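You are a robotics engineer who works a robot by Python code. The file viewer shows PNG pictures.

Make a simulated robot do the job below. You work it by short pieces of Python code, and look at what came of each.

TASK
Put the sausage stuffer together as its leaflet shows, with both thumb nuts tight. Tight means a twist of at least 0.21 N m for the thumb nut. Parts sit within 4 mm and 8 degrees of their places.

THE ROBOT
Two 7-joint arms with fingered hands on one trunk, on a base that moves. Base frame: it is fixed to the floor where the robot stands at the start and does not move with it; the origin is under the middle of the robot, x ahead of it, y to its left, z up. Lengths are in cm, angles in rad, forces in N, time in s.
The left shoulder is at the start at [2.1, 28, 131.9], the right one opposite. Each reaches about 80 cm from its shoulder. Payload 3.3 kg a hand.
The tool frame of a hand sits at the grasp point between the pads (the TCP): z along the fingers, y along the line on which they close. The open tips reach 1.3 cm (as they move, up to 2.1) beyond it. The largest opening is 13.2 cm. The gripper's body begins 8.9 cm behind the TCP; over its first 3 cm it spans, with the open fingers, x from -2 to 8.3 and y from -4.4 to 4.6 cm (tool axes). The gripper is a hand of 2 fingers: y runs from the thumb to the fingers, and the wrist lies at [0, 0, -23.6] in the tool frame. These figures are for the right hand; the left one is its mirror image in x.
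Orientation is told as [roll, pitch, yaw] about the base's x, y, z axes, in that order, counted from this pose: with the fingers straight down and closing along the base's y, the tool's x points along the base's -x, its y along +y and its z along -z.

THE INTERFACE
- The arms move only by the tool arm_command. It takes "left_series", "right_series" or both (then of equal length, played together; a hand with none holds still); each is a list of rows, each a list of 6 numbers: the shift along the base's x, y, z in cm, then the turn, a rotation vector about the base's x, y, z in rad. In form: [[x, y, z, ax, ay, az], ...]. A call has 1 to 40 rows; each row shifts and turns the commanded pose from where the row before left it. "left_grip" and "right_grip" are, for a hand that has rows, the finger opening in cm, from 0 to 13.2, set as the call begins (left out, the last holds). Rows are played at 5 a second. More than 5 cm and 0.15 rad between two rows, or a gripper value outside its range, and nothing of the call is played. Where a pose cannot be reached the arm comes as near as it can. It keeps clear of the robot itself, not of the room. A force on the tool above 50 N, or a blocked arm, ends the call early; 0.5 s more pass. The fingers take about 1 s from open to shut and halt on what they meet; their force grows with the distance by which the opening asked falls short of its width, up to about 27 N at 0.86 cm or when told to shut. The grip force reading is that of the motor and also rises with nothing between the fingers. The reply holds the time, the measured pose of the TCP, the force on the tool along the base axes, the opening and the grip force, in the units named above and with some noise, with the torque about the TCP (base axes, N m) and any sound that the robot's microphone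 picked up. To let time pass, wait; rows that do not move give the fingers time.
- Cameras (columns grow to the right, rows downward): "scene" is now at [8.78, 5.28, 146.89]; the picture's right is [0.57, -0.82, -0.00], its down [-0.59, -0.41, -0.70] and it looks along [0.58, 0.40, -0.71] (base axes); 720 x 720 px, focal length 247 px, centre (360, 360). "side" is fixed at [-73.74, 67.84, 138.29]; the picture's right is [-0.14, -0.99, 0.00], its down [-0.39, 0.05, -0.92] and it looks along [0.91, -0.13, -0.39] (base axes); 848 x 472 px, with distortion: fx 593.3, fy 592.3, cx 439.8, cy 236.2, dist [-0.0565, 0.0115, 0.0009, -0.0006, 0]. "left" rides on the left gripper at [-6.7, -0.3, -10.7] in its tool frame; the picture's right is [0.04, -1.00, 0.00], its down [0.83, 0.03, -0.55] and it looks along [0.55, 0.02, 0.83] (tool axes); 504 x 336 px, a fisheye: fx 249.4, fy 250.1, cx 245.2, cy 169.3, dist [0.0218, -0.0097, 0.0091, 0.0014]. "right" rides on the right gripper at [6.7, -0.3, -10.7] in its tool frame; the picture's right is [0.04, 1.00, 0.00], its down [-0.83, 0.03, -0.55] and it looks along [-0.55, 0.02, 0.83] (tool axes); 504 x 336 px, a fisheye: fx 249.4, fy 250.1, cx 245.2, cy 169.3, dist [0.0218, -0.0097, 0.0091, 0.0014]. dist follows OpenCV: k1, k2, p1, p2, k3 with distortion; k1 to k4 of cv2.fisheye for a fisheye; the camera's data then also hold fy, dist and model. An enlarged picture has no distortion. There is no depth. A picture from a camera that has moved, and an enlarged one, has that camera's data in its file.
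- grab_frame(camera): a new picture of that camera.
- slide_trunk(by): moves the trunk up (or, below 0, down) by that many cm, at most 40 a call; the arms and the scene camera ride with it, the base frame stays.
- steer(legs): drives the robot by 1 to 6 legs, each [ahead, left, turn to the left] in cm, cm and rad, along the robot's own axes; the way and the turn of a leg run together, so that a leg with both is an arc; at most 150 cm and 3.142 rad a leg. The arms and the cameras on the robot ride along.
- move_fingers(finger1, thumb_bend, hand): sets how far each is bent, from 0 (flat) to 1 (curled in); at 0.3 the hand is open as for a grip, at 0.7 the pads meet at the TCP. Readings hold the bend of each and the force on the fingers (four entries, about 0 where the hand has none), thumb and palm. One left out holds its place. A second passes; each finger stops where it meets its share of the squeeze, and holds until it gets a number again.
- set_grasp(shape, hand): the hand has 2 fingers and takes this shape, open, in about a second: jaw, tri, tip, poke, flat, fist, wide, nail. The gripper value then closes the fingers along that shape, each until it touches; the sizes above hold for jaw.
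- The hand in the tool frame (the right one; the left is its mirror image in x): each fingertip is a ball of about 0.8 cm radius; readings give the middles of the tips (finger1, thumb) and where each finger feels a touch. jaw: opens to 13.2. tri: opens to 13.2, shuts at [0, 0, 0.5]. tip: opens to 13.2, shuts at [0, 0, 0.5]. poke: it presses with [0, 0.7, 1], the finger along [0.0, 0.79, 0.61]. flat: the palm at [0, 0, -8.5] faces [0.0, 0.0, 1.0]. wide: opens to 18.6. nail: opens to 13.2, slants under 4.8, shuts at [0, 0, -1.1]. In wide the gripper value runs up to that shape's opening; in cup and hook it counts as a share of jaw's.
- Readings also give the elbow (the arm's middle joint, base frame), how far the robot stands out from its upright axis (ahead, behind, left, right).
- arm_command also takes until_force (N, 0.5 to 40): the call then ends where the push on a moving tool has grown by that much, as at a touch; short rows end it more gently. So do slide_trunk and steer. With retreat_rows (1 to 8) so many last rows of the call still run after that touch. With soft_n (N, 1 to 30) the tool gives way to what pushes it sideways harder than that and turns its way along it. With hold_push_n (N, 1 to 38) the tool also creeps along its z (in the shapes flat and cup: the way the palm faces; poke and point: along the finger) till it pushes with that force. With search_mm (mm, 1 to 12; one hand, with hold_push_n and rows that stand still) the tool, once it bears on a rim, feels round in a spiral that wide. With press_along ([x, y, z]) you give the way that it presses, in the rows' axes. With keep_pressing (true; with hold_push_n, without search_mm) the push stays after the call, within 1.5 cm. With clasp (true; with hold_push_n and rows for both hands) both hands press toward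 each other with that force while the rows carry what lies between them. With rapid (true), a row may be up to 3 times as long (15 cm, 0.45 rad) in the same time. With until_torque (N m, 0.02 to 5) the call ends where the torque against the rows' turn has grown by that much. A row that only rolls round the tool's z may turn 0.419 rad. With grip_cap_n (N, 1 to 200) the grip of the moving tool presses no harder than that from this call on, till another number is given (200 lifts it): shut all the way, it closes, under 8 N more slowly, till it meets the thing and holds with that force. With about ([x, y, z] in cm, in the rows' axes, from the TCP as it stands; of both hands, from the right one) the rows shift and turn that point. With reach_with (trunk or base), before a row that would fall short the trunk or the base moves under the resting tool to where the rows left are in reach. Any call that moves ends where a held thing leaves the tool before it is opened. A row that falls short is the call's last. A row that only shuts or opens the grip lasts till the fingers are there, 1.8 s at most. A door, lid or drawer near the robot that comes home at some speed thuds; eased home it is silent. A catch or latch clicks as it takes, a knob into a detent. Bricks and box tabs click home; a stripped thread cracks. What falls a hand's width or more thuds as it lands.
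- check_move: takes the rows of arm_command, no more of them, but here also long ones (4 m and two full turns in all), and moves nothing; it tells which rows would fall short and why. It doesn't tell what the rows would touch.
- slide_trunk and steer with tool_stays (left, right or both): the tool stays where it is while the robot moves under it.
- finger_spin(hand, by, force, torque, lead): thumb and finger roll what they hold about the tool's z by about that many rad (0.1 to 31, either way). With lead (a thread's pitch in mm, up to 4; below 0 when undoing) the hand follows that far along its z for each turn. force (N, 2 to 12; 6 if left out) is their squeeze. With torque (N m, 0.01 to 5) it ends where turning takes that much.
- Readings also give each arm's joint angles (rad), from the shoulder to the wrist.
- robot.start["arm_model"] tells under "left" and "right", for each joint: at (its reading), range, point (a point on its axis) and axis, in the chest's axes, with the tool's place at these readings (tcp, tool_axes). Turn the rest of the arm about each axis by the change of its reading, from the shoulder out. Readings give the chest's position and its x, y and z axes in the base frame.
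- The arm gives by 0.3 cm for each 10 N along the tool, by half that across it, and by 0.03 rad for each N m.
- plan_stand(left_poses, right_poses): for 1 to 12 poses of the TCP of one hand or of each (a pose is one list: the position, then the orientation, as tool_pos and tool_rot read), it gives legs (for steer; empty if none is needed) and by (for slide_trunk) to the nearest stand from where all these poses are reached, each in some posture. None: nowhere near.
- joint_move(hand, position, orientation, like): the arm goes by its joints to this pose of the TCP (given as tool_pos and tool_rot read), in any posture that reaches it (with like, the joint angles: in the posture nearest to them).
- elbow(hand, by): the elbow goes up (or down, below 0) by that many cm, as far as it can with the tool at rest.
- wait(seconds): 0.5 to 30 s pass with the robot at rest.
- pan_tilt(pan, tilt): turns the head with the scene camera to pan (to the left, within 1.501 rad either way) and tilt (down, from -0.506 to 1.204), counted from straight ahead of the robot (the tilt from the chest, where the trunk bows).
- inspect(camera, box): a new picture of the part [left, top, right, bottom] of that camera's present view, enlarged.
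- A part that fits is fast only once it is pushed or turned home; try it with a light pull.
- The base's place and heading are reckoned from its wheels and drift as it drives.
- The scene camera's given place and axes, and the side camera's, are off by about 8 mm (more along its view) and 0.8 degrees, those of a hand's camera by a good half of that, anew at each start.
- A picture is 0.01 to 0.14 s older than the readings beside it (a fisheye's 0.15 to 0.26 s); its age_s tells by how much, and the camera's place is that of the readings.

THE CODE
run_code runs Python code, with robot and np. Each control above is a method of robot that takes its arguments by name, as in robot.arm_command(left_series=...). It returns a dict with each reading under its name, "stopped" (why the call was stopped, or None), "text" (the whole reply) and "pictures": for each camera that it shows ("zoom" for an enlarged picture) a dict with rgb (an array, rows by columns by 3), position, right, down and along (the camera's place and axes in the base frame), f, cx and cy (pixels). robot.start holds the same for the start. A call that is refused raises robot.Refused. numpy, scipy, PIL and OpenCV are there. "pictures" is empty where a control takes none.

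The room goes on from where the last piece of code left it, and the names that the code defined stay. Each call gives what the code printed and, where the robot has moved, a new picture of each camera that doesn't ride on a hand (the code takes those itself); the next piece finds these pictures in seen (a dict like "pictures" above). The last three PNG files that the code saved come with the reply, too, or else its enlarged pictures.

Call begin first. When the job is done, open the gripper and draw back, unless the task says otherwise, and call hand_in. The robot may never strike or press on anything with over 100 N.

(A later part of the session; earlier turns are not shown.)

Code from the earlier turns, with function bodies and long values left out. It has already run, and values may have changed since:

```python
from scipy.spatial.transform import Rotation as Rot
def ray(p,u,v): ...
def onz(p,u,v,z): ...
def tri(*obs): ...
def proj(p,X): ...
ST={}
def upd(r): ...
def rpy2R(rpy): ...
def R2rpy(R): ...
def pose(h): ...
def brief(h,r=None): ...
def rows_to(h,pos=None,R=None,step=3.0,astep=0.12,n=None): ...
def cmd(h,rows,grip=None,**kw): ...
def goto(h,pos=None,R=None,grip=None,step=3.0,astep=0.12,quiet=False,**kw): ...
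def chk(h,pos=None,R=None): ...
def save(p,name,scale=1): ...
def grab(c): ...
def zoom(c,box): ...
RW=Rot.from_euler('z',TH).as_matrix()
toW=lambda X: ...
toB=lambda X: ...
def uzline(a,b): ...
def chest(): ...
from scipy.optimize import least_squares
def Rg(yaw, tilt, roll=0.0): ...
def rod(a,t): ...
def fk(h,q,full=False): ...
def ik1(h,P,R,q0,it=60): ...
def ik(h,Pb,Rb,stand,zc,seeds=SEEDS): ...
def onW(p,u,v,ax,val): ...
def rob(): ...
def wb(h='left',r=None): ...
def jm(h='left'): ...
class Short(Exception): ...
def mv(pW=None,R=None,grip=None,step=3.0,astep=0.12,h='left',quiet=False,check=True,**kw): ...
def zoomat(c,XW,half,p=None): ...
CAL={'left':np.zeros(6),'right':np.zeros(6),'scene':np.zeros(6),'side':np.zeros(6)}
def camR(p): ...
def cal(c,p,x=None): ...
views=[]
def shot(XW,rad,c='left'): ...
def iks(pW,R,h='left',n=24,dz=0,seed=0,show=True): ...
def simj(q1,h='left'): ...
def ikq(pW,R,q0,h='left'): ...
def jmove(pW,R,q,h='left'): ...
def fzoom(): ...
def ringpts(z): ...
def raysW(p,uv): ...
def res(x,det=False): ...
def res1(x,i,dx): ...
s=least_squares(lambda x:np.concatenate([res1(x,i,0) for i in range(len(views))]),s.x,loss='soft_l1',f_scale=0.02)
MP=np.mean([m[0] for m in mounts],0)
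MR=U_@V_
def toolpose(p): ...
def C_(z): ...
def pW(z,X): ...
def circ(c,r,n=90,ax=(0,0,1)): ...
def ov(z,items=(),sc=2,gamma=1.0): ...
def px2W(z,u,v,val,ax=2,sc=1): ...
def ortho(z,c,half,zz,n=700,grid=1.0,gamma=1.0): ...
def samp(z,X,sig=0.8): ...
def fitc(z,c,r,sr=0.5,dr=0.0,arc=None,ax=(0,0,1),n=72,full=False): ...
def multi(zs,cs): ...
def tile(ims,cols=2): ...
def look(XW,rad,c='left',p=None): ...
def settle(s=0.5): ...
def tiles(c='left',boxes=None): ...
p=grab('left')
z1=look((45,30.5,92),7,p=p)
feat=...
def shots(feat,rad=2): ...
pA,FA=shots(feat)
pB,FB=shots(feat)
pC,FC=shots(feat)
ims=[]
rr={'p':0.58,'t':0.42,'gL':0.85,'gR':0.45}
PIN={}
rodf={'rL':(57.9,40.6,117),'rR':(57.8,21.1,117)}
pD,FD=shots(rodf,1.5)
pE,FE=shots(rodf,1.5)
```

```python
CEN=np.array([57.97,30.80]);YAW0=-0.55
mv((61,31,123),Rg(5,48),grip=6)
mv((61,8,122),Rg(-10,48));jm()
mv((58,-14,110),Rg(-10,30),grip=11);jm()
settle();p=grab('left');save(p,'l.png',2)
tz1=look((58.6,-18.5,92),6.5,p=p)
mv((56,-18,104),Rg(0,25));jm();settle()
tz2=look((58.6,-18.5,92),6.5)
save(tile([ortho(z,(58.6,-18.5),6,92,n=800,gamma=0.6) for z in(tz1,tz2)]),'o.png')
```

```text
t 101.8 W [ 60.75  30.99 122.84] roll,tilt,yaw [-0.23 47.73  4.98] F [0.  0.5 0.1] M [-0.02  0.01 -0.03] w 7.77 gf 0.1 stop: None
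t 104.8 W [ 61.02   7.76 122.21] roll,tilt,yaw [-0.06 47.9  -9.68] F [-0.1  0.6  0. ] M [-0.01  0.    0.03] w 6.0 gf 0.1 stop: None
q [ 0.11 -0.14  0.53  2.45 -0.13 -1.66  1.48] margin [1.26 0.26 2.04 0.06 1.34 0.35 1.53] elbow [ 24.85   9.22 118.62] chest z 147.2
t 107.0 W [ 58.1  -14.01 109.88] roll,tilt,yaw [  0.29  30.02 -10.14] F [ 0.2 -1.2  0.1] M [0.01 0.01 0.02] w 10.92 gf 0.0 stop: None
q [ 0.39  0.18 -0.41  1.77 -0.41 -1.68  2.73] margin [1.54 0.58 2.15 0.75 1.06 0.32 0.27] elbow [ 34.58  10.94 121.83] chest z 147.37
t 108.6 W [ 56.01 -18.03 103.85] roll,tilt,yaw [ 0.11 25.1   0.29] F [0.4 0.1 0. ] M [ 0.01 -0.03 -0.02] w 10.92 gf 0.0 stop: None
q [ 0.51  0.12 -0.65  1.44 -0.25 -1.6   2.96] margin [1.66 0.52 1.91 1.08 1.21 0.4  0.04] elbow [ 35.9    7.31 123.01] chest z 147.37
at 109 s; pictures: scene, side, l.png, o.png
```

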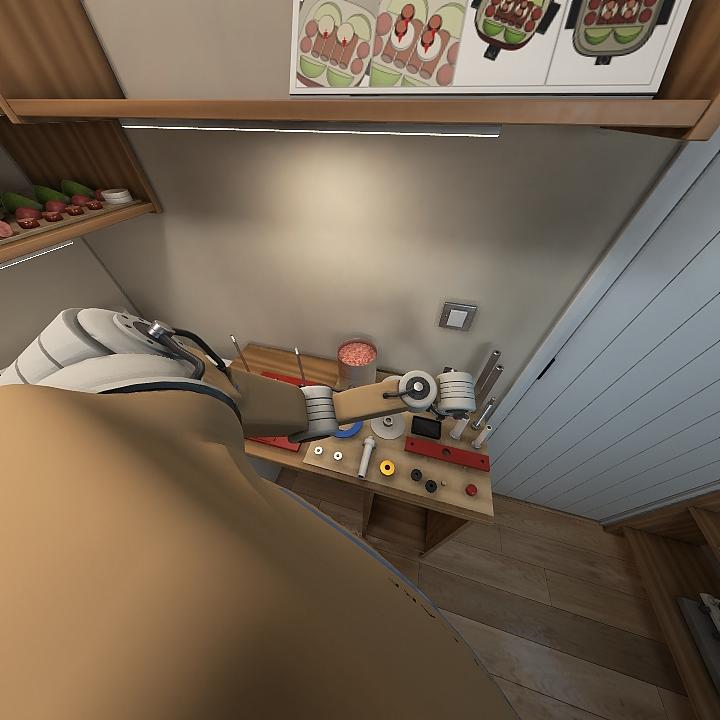

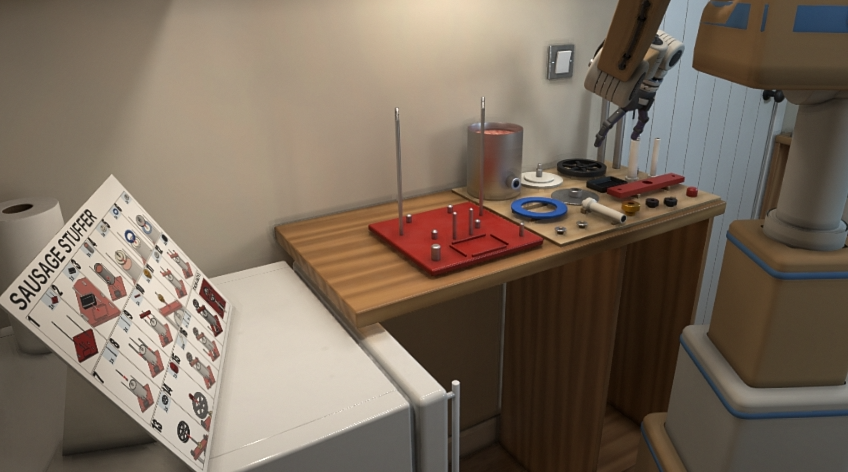

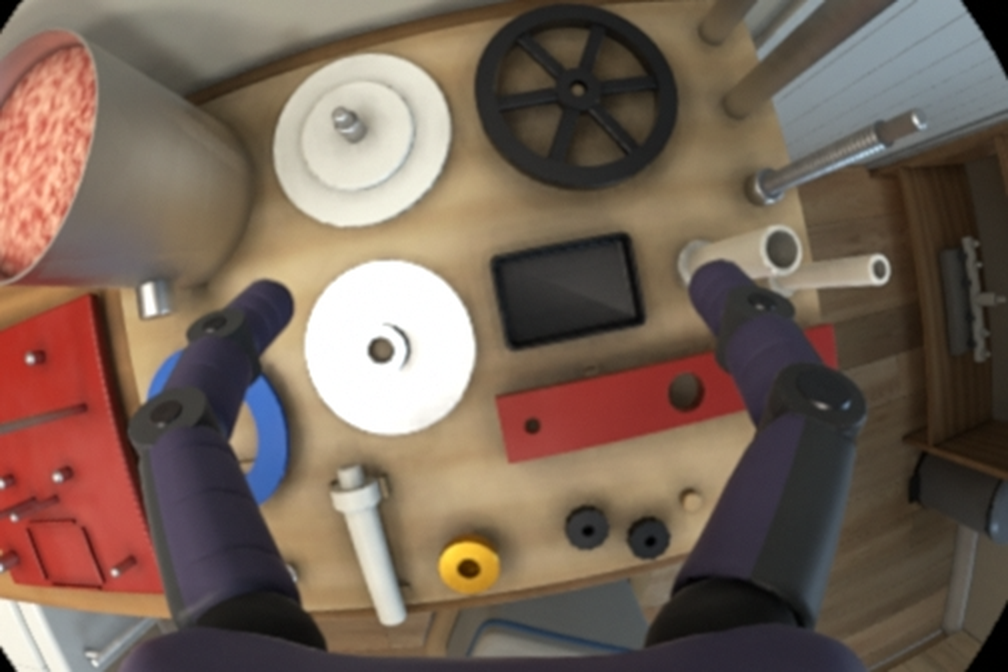

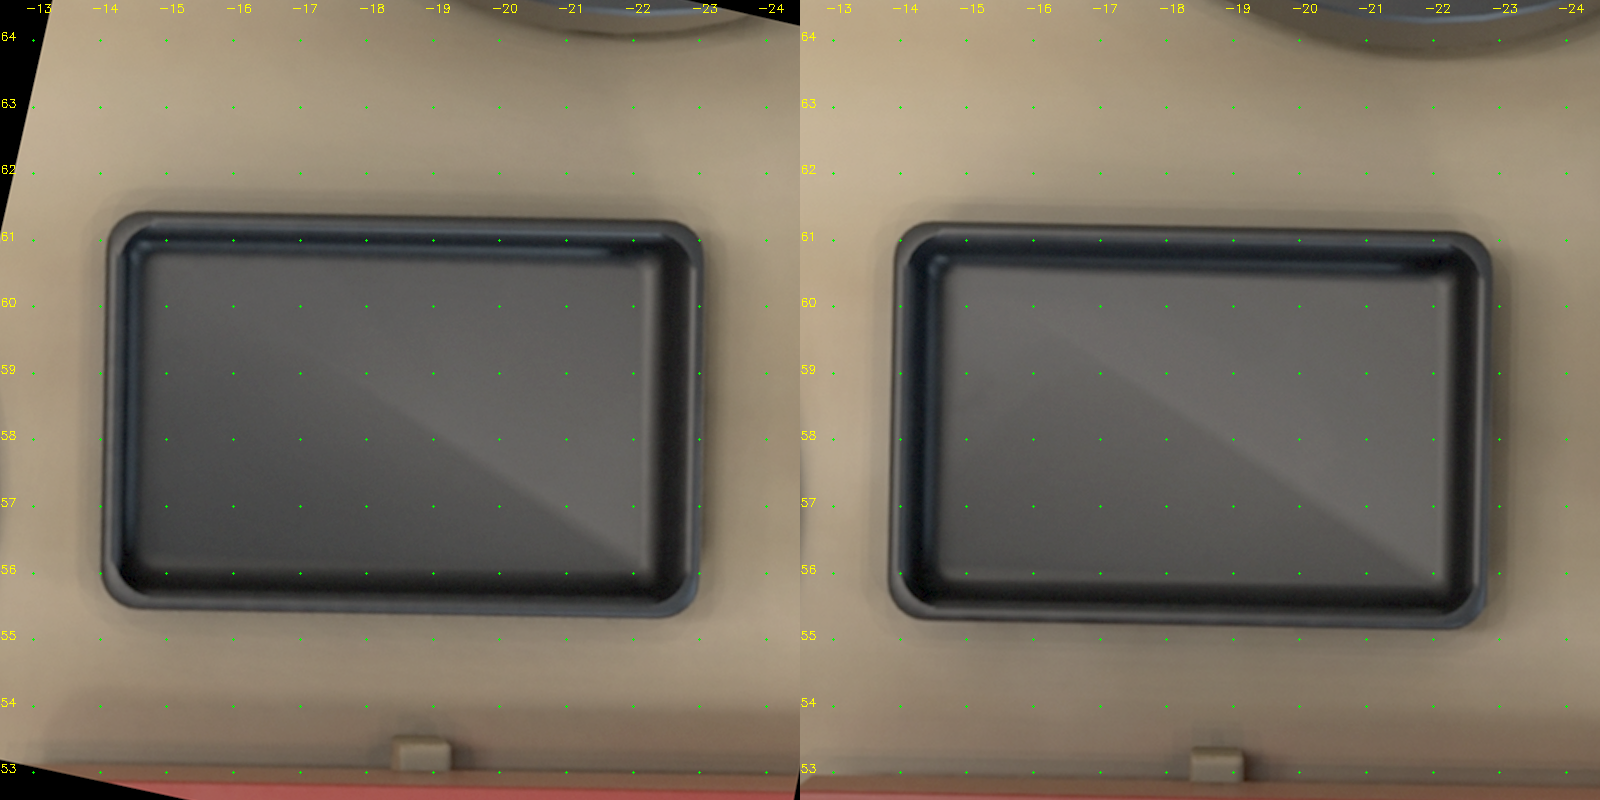

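```python
feat2={'nzK':(57.9,-27.2,102.4),'nzT':(55.9,-32.7,102.5),'spn':(62.1,-32.9,107.2),'sl1':(68.3,-32.8,113),'sl2':(74.6,-33,113)}
mv((56,-18,112),Rg(-15,32));
p1,G1=shots(feat2,2.5)
mv((60,-24,117),Rg(-35,40));jm()
p2,G2=shots(feat2,2.5)
mv((66,-26,121),Rg(-35,45));jm()
p3,G3=shots(feat2,2.5)
ims=[]
for F in (G1,G2,G3):
    for k in feat2: ims.append(ortho(F[k],feat2[k],2,feat2[k][2],n=360,grid=1) if k in F else np.zeros((360,360,3),np.uint8))
save(tile(ims,5),'o.png');save(p3,'l.png',2)
```

```text
t 110.1 W [ 56.04 -17.73 112.1 ] roll,tilt,yaw [ -0.    32.03 -15.36] F [-0.5 -0.2 -0.1] M [-0.   -0.01  0.  ] w 10.92 gf 0.0 stop: None
t 111.8 W [ 60.03 -24.09 116.91] roll,tilt,yaw [  0.34  39.88 -35.18] F [-0.9  0.1 -0.1] M [0.   0.03 0.  ] w 10.92 gf 0.0 stop: None
q [ 0.52  0.06 -0.4   1.7  -0.27 -1.5   2.19] margin [1.67 0.46 2.16 0.81 1.2  0.51 0.81] elbow [ 36.3    6.15 123.29] chest z 147.21
t 113.3 W [ 66.07 -25.96 121.14] roll,tilt,yaw [ -0.4   44.81 -34.84] F [-0.3 -0.2  0.2] M [0.01 0.06 0.03] w 10.92 gf 0.0 stop: None
q [ 0.67  0.04 -0.33  1.53 -0.26 -1.39  2.12] margin [1.82 0.44 2.24 0.98 1.2  0.62 0.89] elbow [ 38.25   4.16 126.41] chest z 147.21
at 114 s; pictures: scene, side, o.png, l.png
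```

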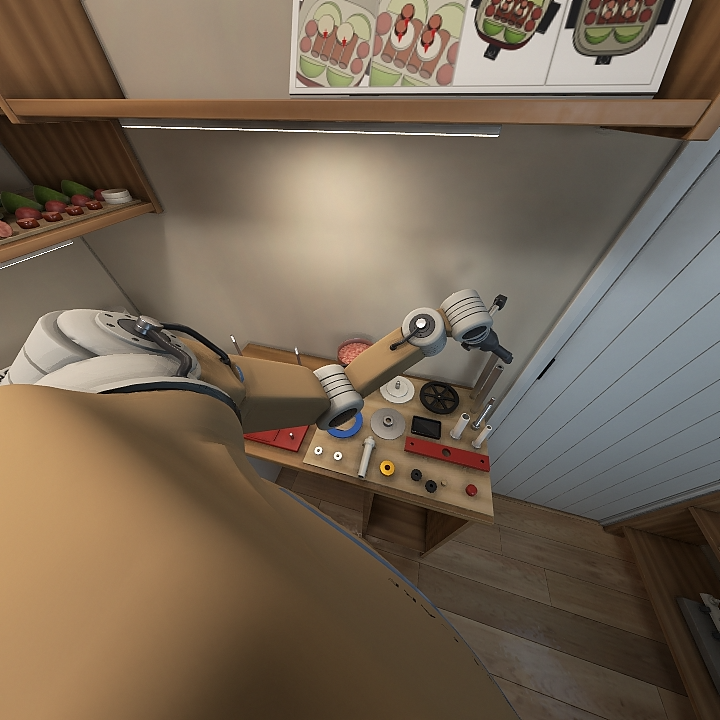

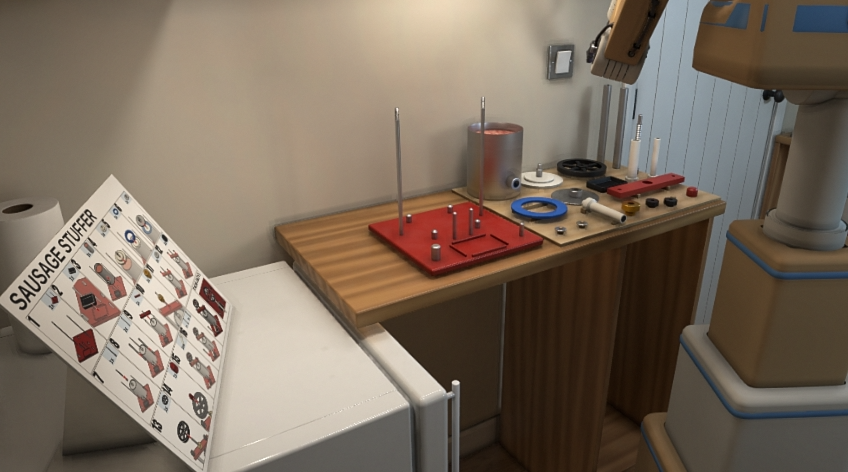

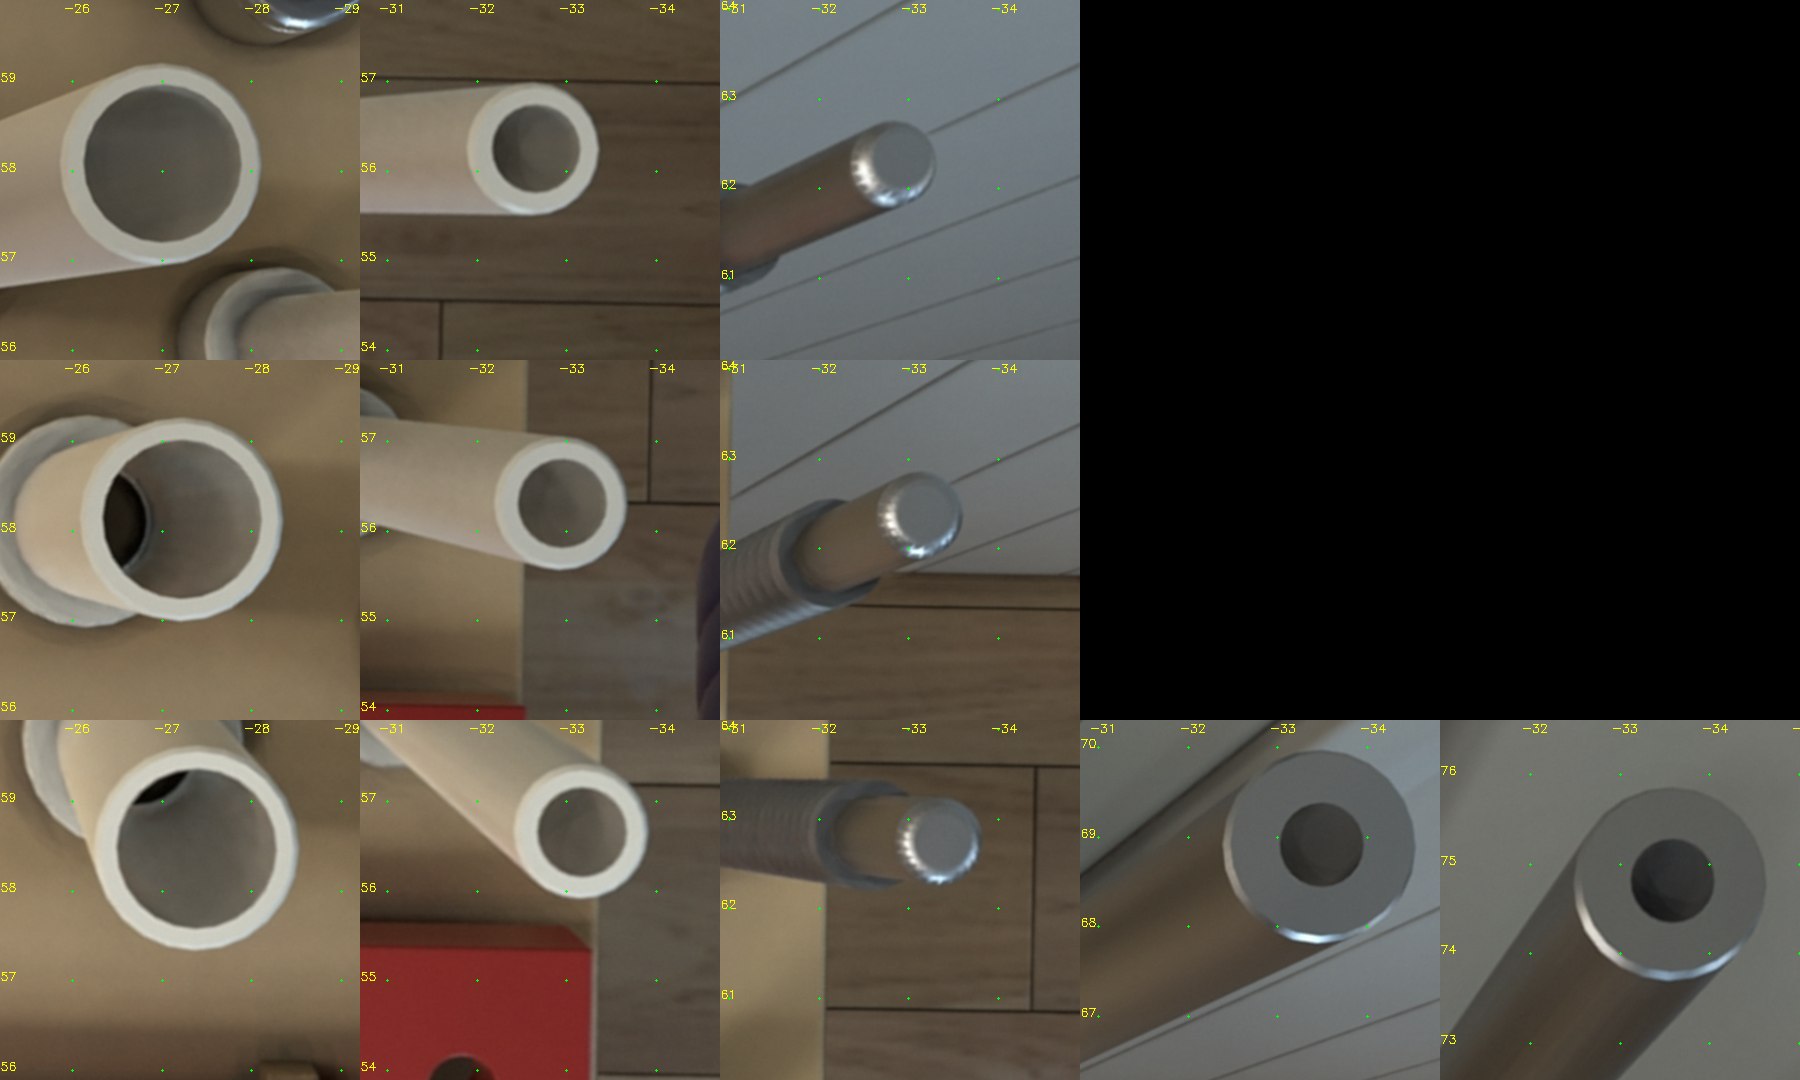

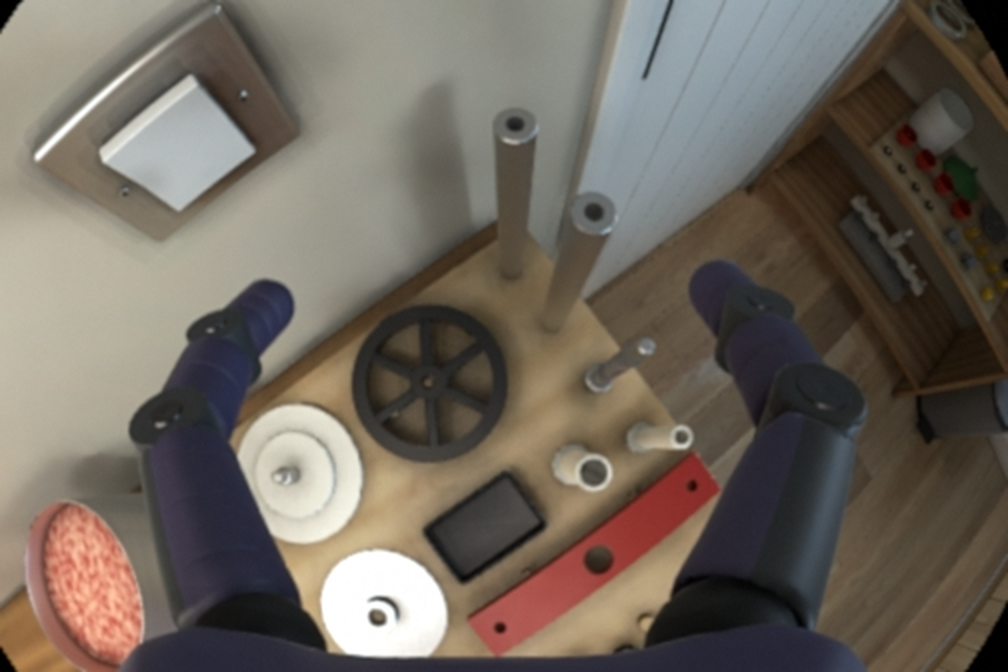

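```python
rr2={'nzK':0.88,'nzT':0.49,'spn':0.47,'sl1':0.47,'sl2':0.47}
PT={}
for k in feat2:
    zs=[];cs=[]
    for F in (G1,G2,G3):
        if k in F:
            c_,r_,n_=fitc(F[k],np.array(feat2[k])+[0.4,-0.2,0],rr2[k],sr=0.6,dr=0.02);zs.append(F[k]);cs.append(c_);print('  ',k,c_,r_,n_)
    if len(zs)>1: PT[k],e=multi(zs,cs);print(k,PT[k],e)
```

```text
nzK [ 58.08 -27.01 102.4 ] 0.872 72
   nzK [ 58.13 -27.23 102.4 ] 0.877 72
   nzK [ 58.47 -27.39 102.4 ] 0.882 72
nzK [ 58.21 -27.48 101.13] [0.04 0.09 0.06]
   nzT [ 56.25 -32.66 102.5 ] 0.483 72
   nzT [ 56.31 -32.95 102.5 ] 0.489 72
   nzT [ 56.65 -33.17 102.5 ] 0.491 72
nzT [ 56.28 -33.54 101.09] [0.05 0.1  0.07]
   spn [ 62.3  -32.82 107.2 ] 0.457 50
   spn [ 62.42 -33.16 107.2 ] 0.429 42
   spn [ 62.79 -33.37 107.2 ] 0.441 43
spn [ 62.71 -33.73 106.08] [0.04 0.08 0.05]
   sl1 [ 68.92 -33.49 113.  ] 0.464 72
   sl2 [ 74.81 -33.59 113.  ] 0.461 72
at 114 s; pictures: none, as the robot has not moved
```

```python
def tp(wait=0.5):
    if wait: settle(wait)
    p=grab('left');return toolpose(p)
def tipmid(P,R): return P+R@np.mean(ST['left_fingertips'],0)
def mvt(X,R,off=(0,0,0.52),**kw):
    "move so that the tool-frame point off is at X (W)"
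    return mv(np.array(X,float)-RW.T@R@np.array(off,float),R,**kw)
def rel(dW,n=None,step=1.0,w=(0,0,0),quiet=False,h='left',**kw):
    d=toB(dW);w=toB(w);n=n or max(1,int(np.ceil(np.linalg.norm(d)/step-1e-6)),int(np.ceil(np.linalg.norm(w)/0.1)))
    r=cmd(h,[np.r_[d,w]/n]*n,**kw)
    if not quiet or r['stopped']: wb(h,r)
    return r
mv((62,-16,108),Rg(-15,30),grip=0.3)
mvt((64.3,-13.7,94),Rg(-10,30));jm()
r=rel((0,0,-4),step=0.25,until_force=2.0)
P,R=tp();print(tipmid(P,R),ST['left_ft_force'],ST['left_finger forces']);print(r['text'])
rel((0,0,6),step=2)
```

```text
t 115.5 W [ 61.7  -15.93 107.98] roll,tilt,yaw [  0.06  29.97 -15.01] F [ 0.2 -0.3  0. ] M [-0.02 -0.02  0.01] w 6.57 gf 0.0 stop: None
t 118.4 W [ 64.1  -13.65  94.45] roll,tilt,yaw [  0.06  30.31 -10.31] F [-0.6  0.5 -0.6] M [ 0.01 -0.    0.04] w 0.12 gf 0.1 stop: None
q [ 0.47  0.17 -0.6   1.04  0.04 -1.02  2.46] margin [1.63 0.57 1.96 1.01 1.42 0.98 0.54] elbow [ 35.99   9.19 122.77] chest z 147.33
t 121.1 W [ 64.19 -13.79  92.26] roll,tilt,yaw [  0.06  30.31 -10.31] F [-0.6 -0.1  0.4] M [ 0.01 -0.02  0.01] w 0.22 gf 0.0 stop: stopped in row 11 (left hand): the force on the tool changed by as much as was asked; the commanded pose now lies on the row's line, as far along as the tool got
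[ 64.36 -13.88  91.89] [-0.3, 0.0, -0.3] [0.0, 0.0, 0.1, 0.0, 0.0, 0.0]
t: 121.1
left_tool_pos: [64.18, 13.84, 92.26]
left_tool_rot: [0.001, -0.529, 0.244]
left_ft_force: [-0.5, -0.3, 0.4]
left_moment: [0.02, -0.01, 0.01]
left_width: 0.22
left_grasp_force: 0.0
left_shape: jaw
left_bend: [0.69, 0.69]
left_finger forces: [0.0, 0.1, 0.0, 0.0, 0.1, 0.0]
left_fingertips: [[-0.02, 1.07, 0.49], [0.03, -1.01, 0.53]]
left_joint angles: [0.499, 0.133, -0.616, 0.901, 0.068, -0.923, 2.454]
left_elbow: [29.77, 21.84, 122.79]
right_tool_pos: [36.78, -42.28, 122.49]
right_tool_rot: [0.002, -0.294, -0.11]
right_ft_force: [0.0, -0.8, -0.8]
right_moment: [-0.01, 0.01, -0.01]
right_width: 13.18
right_grasp_force: 0.0
right_shape: jaw
right_bend: [0.3, 0.3]
right_finger forces: [0.1, 0.0, 0.1, 0.0, 0.0, 0.0]
right_fingertips: [[0.02, 7.36, 0.57], [0.03, -7.38, 0.49]]
right_joint angles: [1.927, 1.052, -1.754, 2.487, -1.463, -0.087, 1.417]
right_elbow: [19.87, -59.78, 152.67]
left joints allow a turn about the tool's z of: [6.283, -1.396]
trunk travel left (down, up): [-75.5, 0.6]
robot x, y, heading: [8.14, -5.57, -0.12]
stands out: [55.1, 28.7, 37.3, 58.4]
chest position: [8.74, -6.03, 147.32]
chest axes: [[0.9927, -0.1204, -0.003], [0.1204, 0.9927, 0.0007], [0.0029, -0.0011, 1.0]]
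head pan, tilt: [0.801, 0.799]
stopped in row 11 (left hand): the force on the tool changed by as much as was asked; the commanded pose now lies on the row's line, as far along as the tool got
t 122.7 W [ 64.16 -13.7   98.36] roll,tilt,yaw [  0.06  30.31 -10.31] F [-0.3  0.   0.7] M [-0.01  0.    0.02] w 0.22 gf 0.0 stop: None
at 123 s; pictures: scene, side
```

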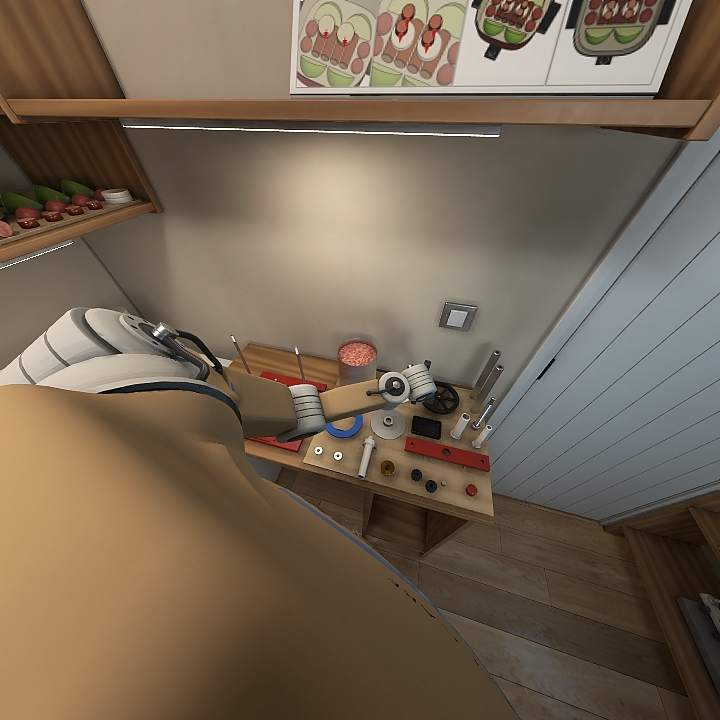

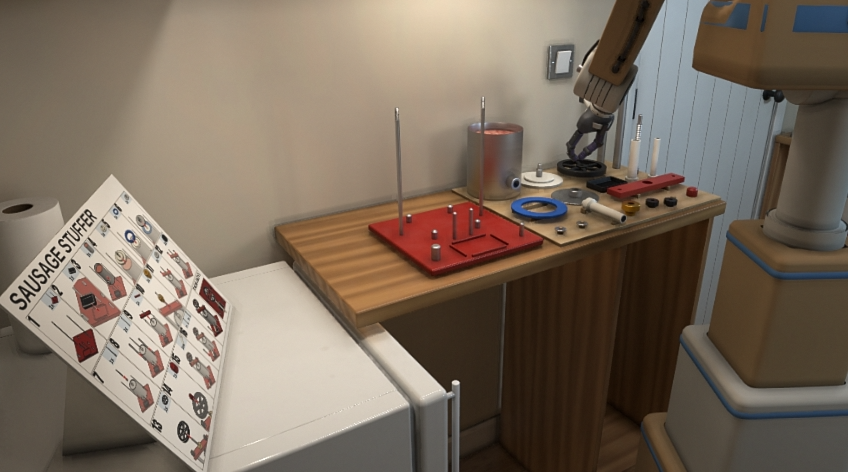

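```python
print('peg/board check')
ims=[ortho(views[i][1],(54.15,11),5.5,90.6,n=480) for i in (0,2,3,8,9,11)]
save(tile(ims,3),'o.png')
rel((0,0,-5.5),step=2,quiet=True)
log=[]
for i in range(8):
    r=cmd('left',[[0,0,-0.15,0,0,0]]+[[0]*6]*4);P,R=tp(0)
    F=toW(r['left_ft_force']);print(tipmid(P,R),F,r['left_finger forces'],r['left_fingertips'])
    if F[2]>2: break
rel((0,0,6),step=2)
```

```text
peg/board check
[ 64.22 -13.82  92.15] [-0.44 -0.24  0.  ] [0.0, 0.0, 0.0, 0.0, 0.0, 0.0] [[0.04, 0.98, 0.51], [0.03, -1.01, 0.53]]
[ 64.34 -13.91  91.95] [ 0.67  0.03 -0.5 ] [0.0, 0.0, 0.0, 0.0, 0.0, 0.0] [[0.04, 0.98, 0.51], [0.03, -1.01, 0.53]]
[ 64.41 -13.85  91.91] [ 0.06 -0.36  0.3 ] [0.1, 0.1, 0.0, 0.0, 0.1, 0.1] [[0.04, 0.98, 0.51], [0.03, -1.01, 0.53]]
[ 64.21 -13.87  91.81] [-0.36  0.16  1.4 ] [0.1, 0.0, 0.0, 0.0, 1.8, 0.0] [[-0.05, 0.94, 0.47], [0.03, -1.01, 0.53]]
[ 64.31 -13.9   91.9 ] [-0.37 -0.82  1.8 ] [0.0, 0.0, 0.0, 0.0, 1.5, 0.1] [[-0.02, 0.72, 0.44], [0.01, -1.04, 0.37]]
[ 64.4  -13.72  91.85] [-1.17  1.3   6.9 ] [2.0, 0.1, 0.1, 0.1, 5.8, 0.1] [[-0.02, 0.89, 0.55], [-0.03, -0.84, 0.44]]
t 132.6 W [ 64.17 -13.67  98.03] roll,tilt,yaw [  0.06  30.31 -10.31] F [ 0.1 -0.2  0.3] M [-0.02 -0.    0.01] w 0.3 gf 0.1 stop: None
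at 133 s; pictures: scene, side, o.png
```

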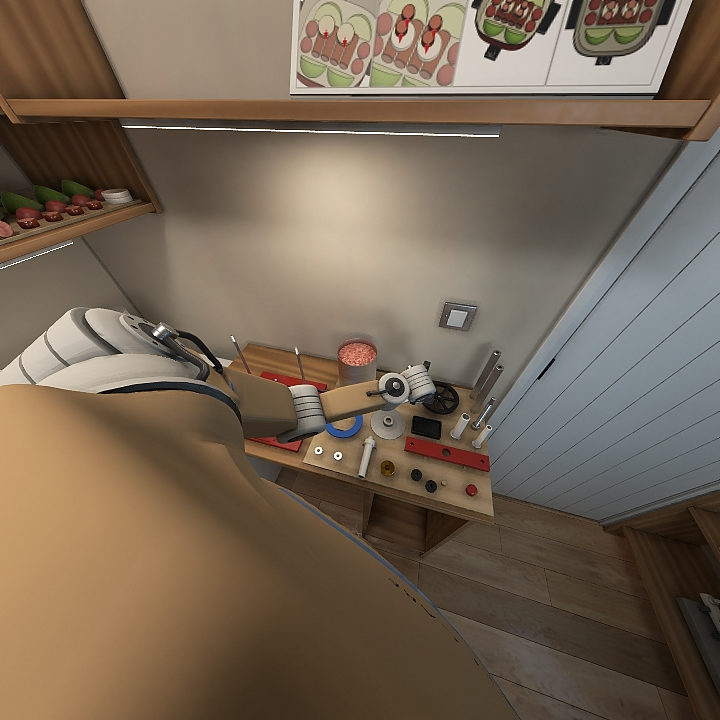

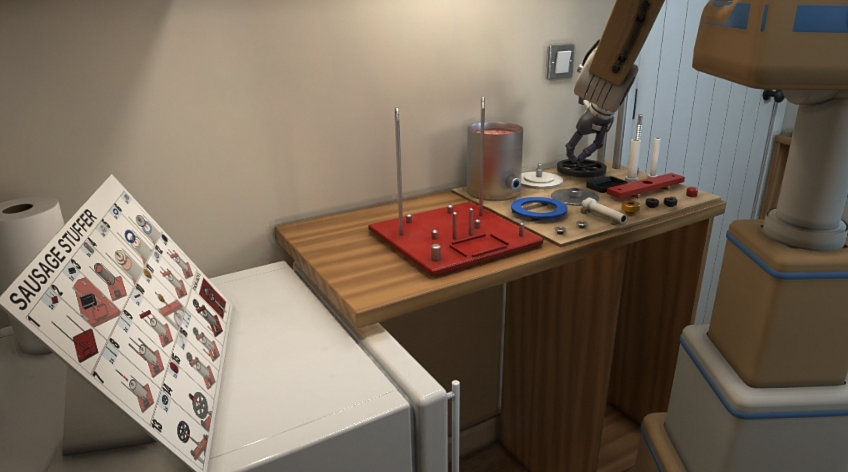

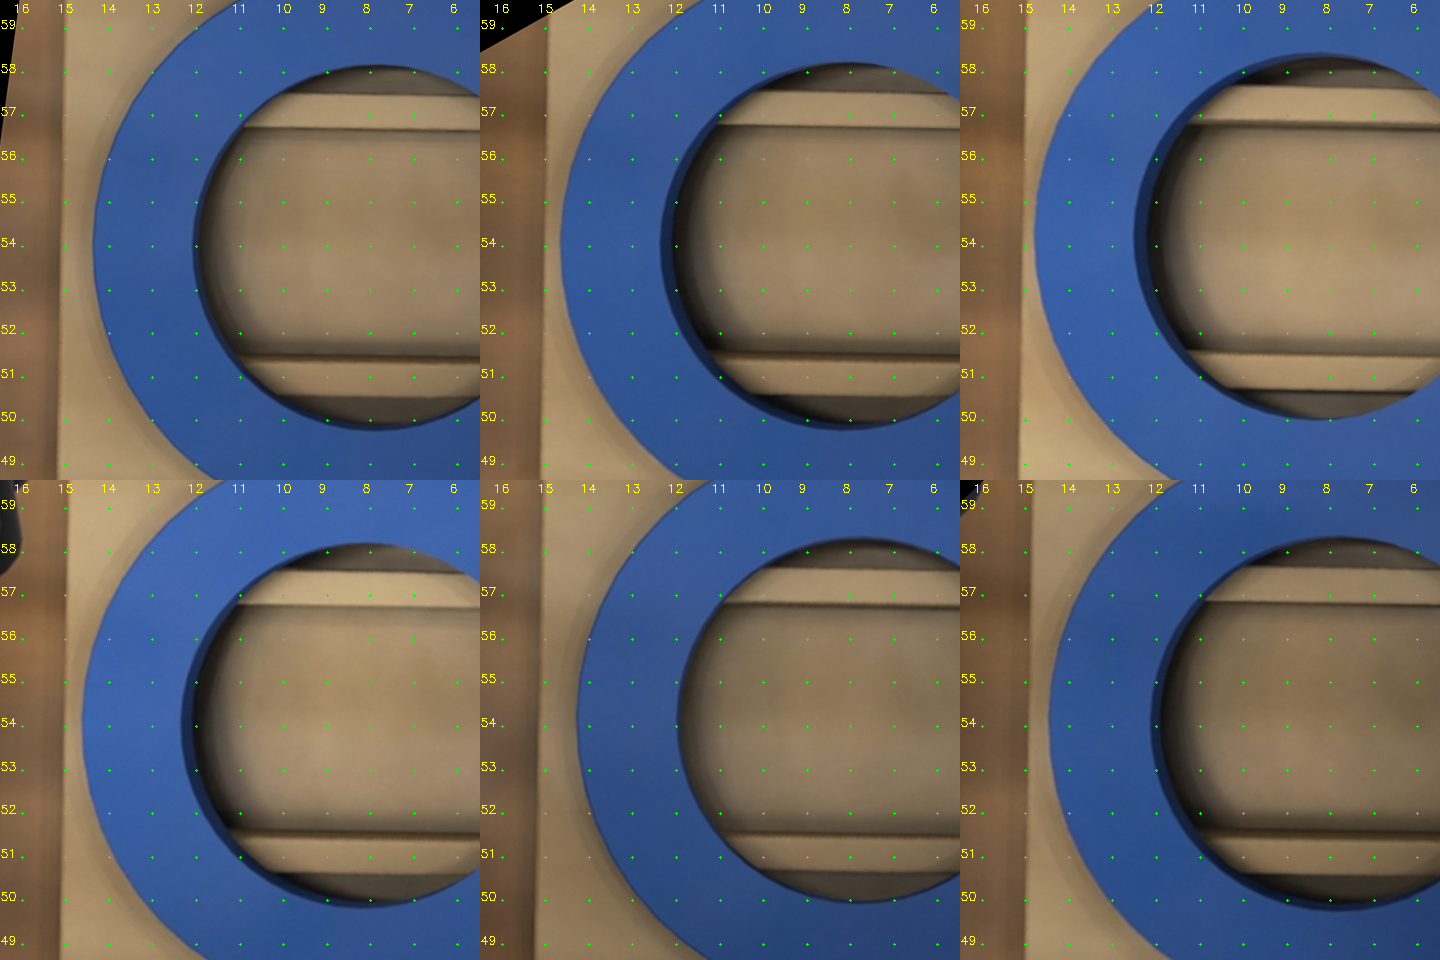

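```python
mv((58,-7,99),Rg(-10,30),grip=2)
TV=[]
for g in (2,6,10,13.2):
    cmd('left',[[0]*6]*6,g);ft=[]
    for i in range(3): settle();ft.append(ST['left_fingertips'])
    ft=np.mean(ft,0);p=grab('left');P,R=toolpose(p)
    for t in ft: TV.append((look(P+R@t,1.6,p=p),P+R@t,t))
save(tile([ov(z,[circ(X,0.8,60,ax=X-toW(C_(z)['position']))],1,0.7) for z,X,t in TV],4),'f.png')
print([t for z,X,t in TV])
```

```text
t 133.9 W [58.07 -6.93 98.96] roll,tilt,yaw [ -0.17  29.85 -10.31] F [-0.2 -0.5  0.2] M [-0.02  0.03 -0.04] w 1.89 gf 0.1 stop: None
[array([-0.02,  1.79,  0.59]), array([ 0.05, -1.84,  0.56]), array([-0.05,  3.77,  0.56]), array([ 0.01, -3.78,  0.46]), array([0.  , 5.82, 0.53]), array([ 0.03, -5.85,  0.53]), array([-0.07,  7.39,  0.53]), array([ 0.04, -7.52,  0.5 ])]
at 147 s; pictures: scene, side
```

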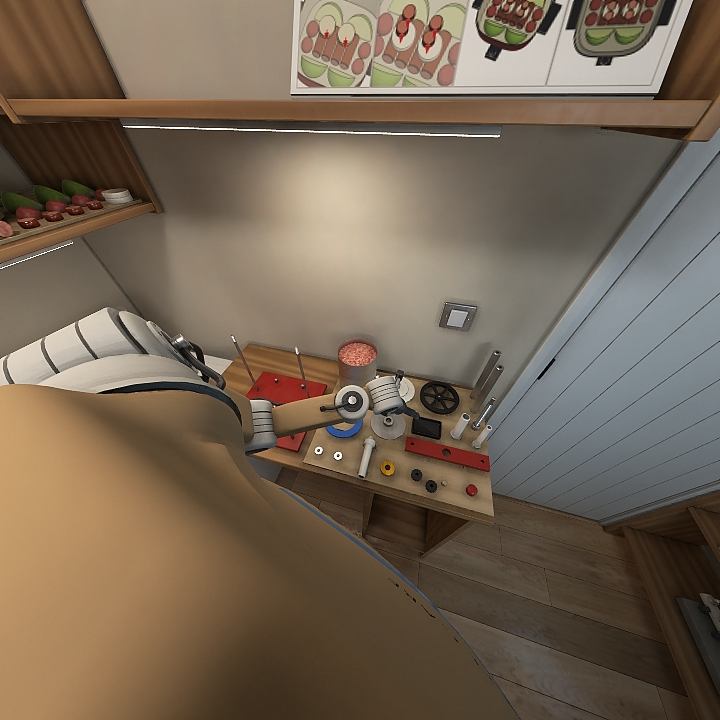

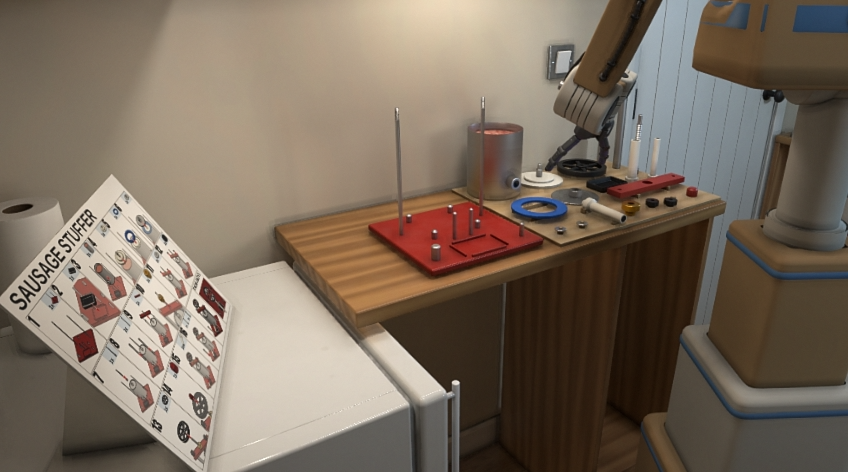

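View /workdir/runs/start0/f.png

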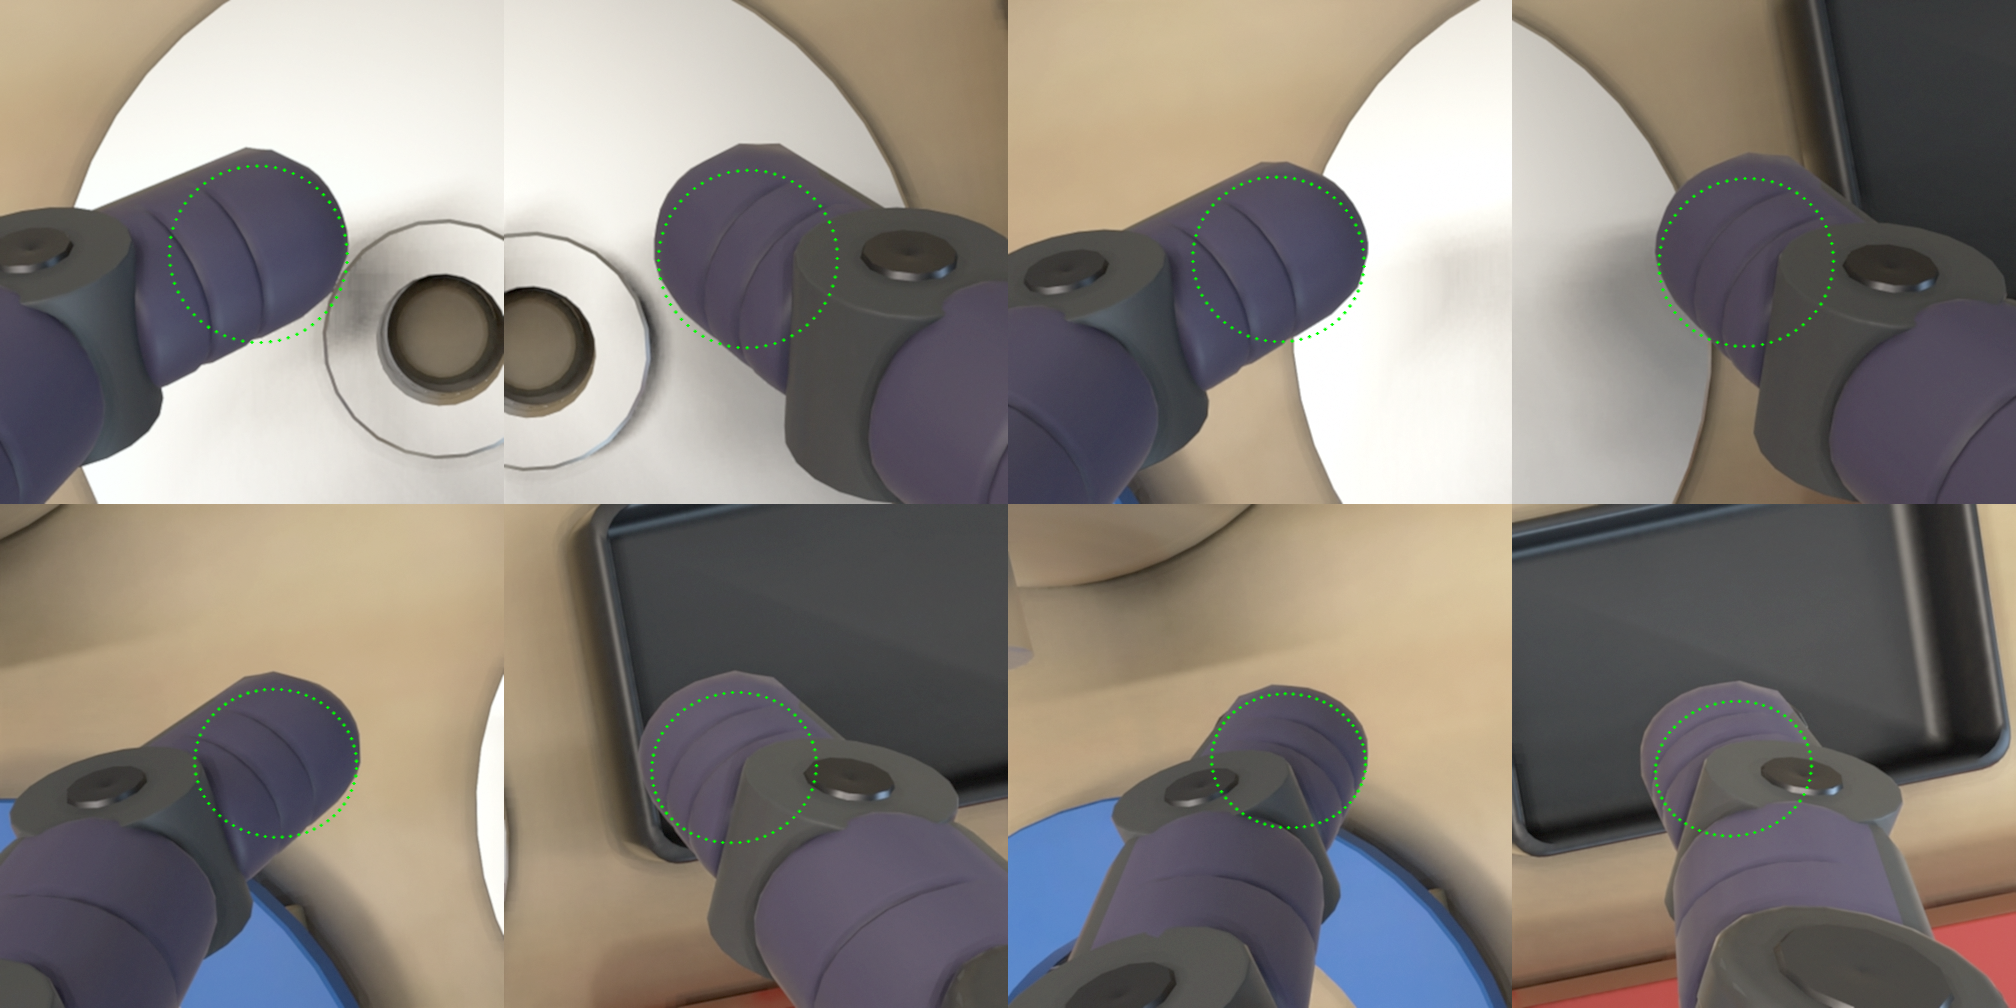

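```python
old=CAL['left'].copy()
def tipcam(x): return Rot.from_rotvec(x[3:6]).as_matrix().T@(MR.T@(np.array([0,0,0.52])-MP)-x[:3])
tgt=tipcam(old)+np.array([0,-0.105,0.1])
nv=len(views)
def resall(y):
    x=y[:12];o=[res1(x,i,y[12+3*i:15+3*i])[::3]/0.03 for i in range(nv)]
    return np.r_[np.concatenate(o),y[12:]/0.06,(tipcam(x)-tgt)/[0.02,0.02,0.08]]
s2=least_squares(resall,np.r_[s.x,np.zeros(3*nv)])
np.set_printoptions(precision=4);print(s2.x[:12],s2.x[12:].reshape(-1,3).std(0),tipcam(s2.x)-tgt);np.set_printoptions(precision=2)
CAL['left']=s2.x[:6].copy()
for k in feat:
    zs=[];cs=[]
    for nm,F in (('A',FA),('B',FB),('C',FC)):
        if k in F and (nm,k) not in (('C','gR'),('C','pBR')):
            c_,r_,n_=fitc(F[k],PIN[k] if k!='pBR' else (63.05,25.63,93.1),{'p':0.6,'t':0.4,'g':0.85 if k=='gL' else 0.45}[k[0]],sr=0.25);zs.append(F[k]);cs.append(c_)
    PIN[k]=multi(zs,cs)[0] if len(zs)>1 else cs[0];print(k,PIN[k])
CEN=np.mean([PIN[k] for k in('pFL','pFR','pBL','pBR')],0)[:2];print(CEN)
save(tile([ortho(z1,(45,30.9),6,92.1,n=800),ortho(tz2,(58.2,-18.4),6,92.15,n=800,gamma=0.6)]),'o2.png')
```

```text
[ 0.1552  0.4457  0.0809 -0.0015 -0.0083  0.0056 54.0874  7.6518 92.2837  6.1811  3.9924  0.2631] [0.05   0.0493 0.0523] [ 0.0035  0.0073 -0.0552]
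pFL [52.73 36.03 93.03]
pFR [52.64 25.65 93.06]
pBL [63.11 35.93 93.15]
pBR [63.01 25.55 93.1 ]
tL [50.43 32.8  96.99]
tR [50.39 28.89 97.  ]
gL [44.41 40.97 94.15]
gR [44.25 20.85 94.16]
[57.87 30.79]
at 147 s; pictures: o2.png
```

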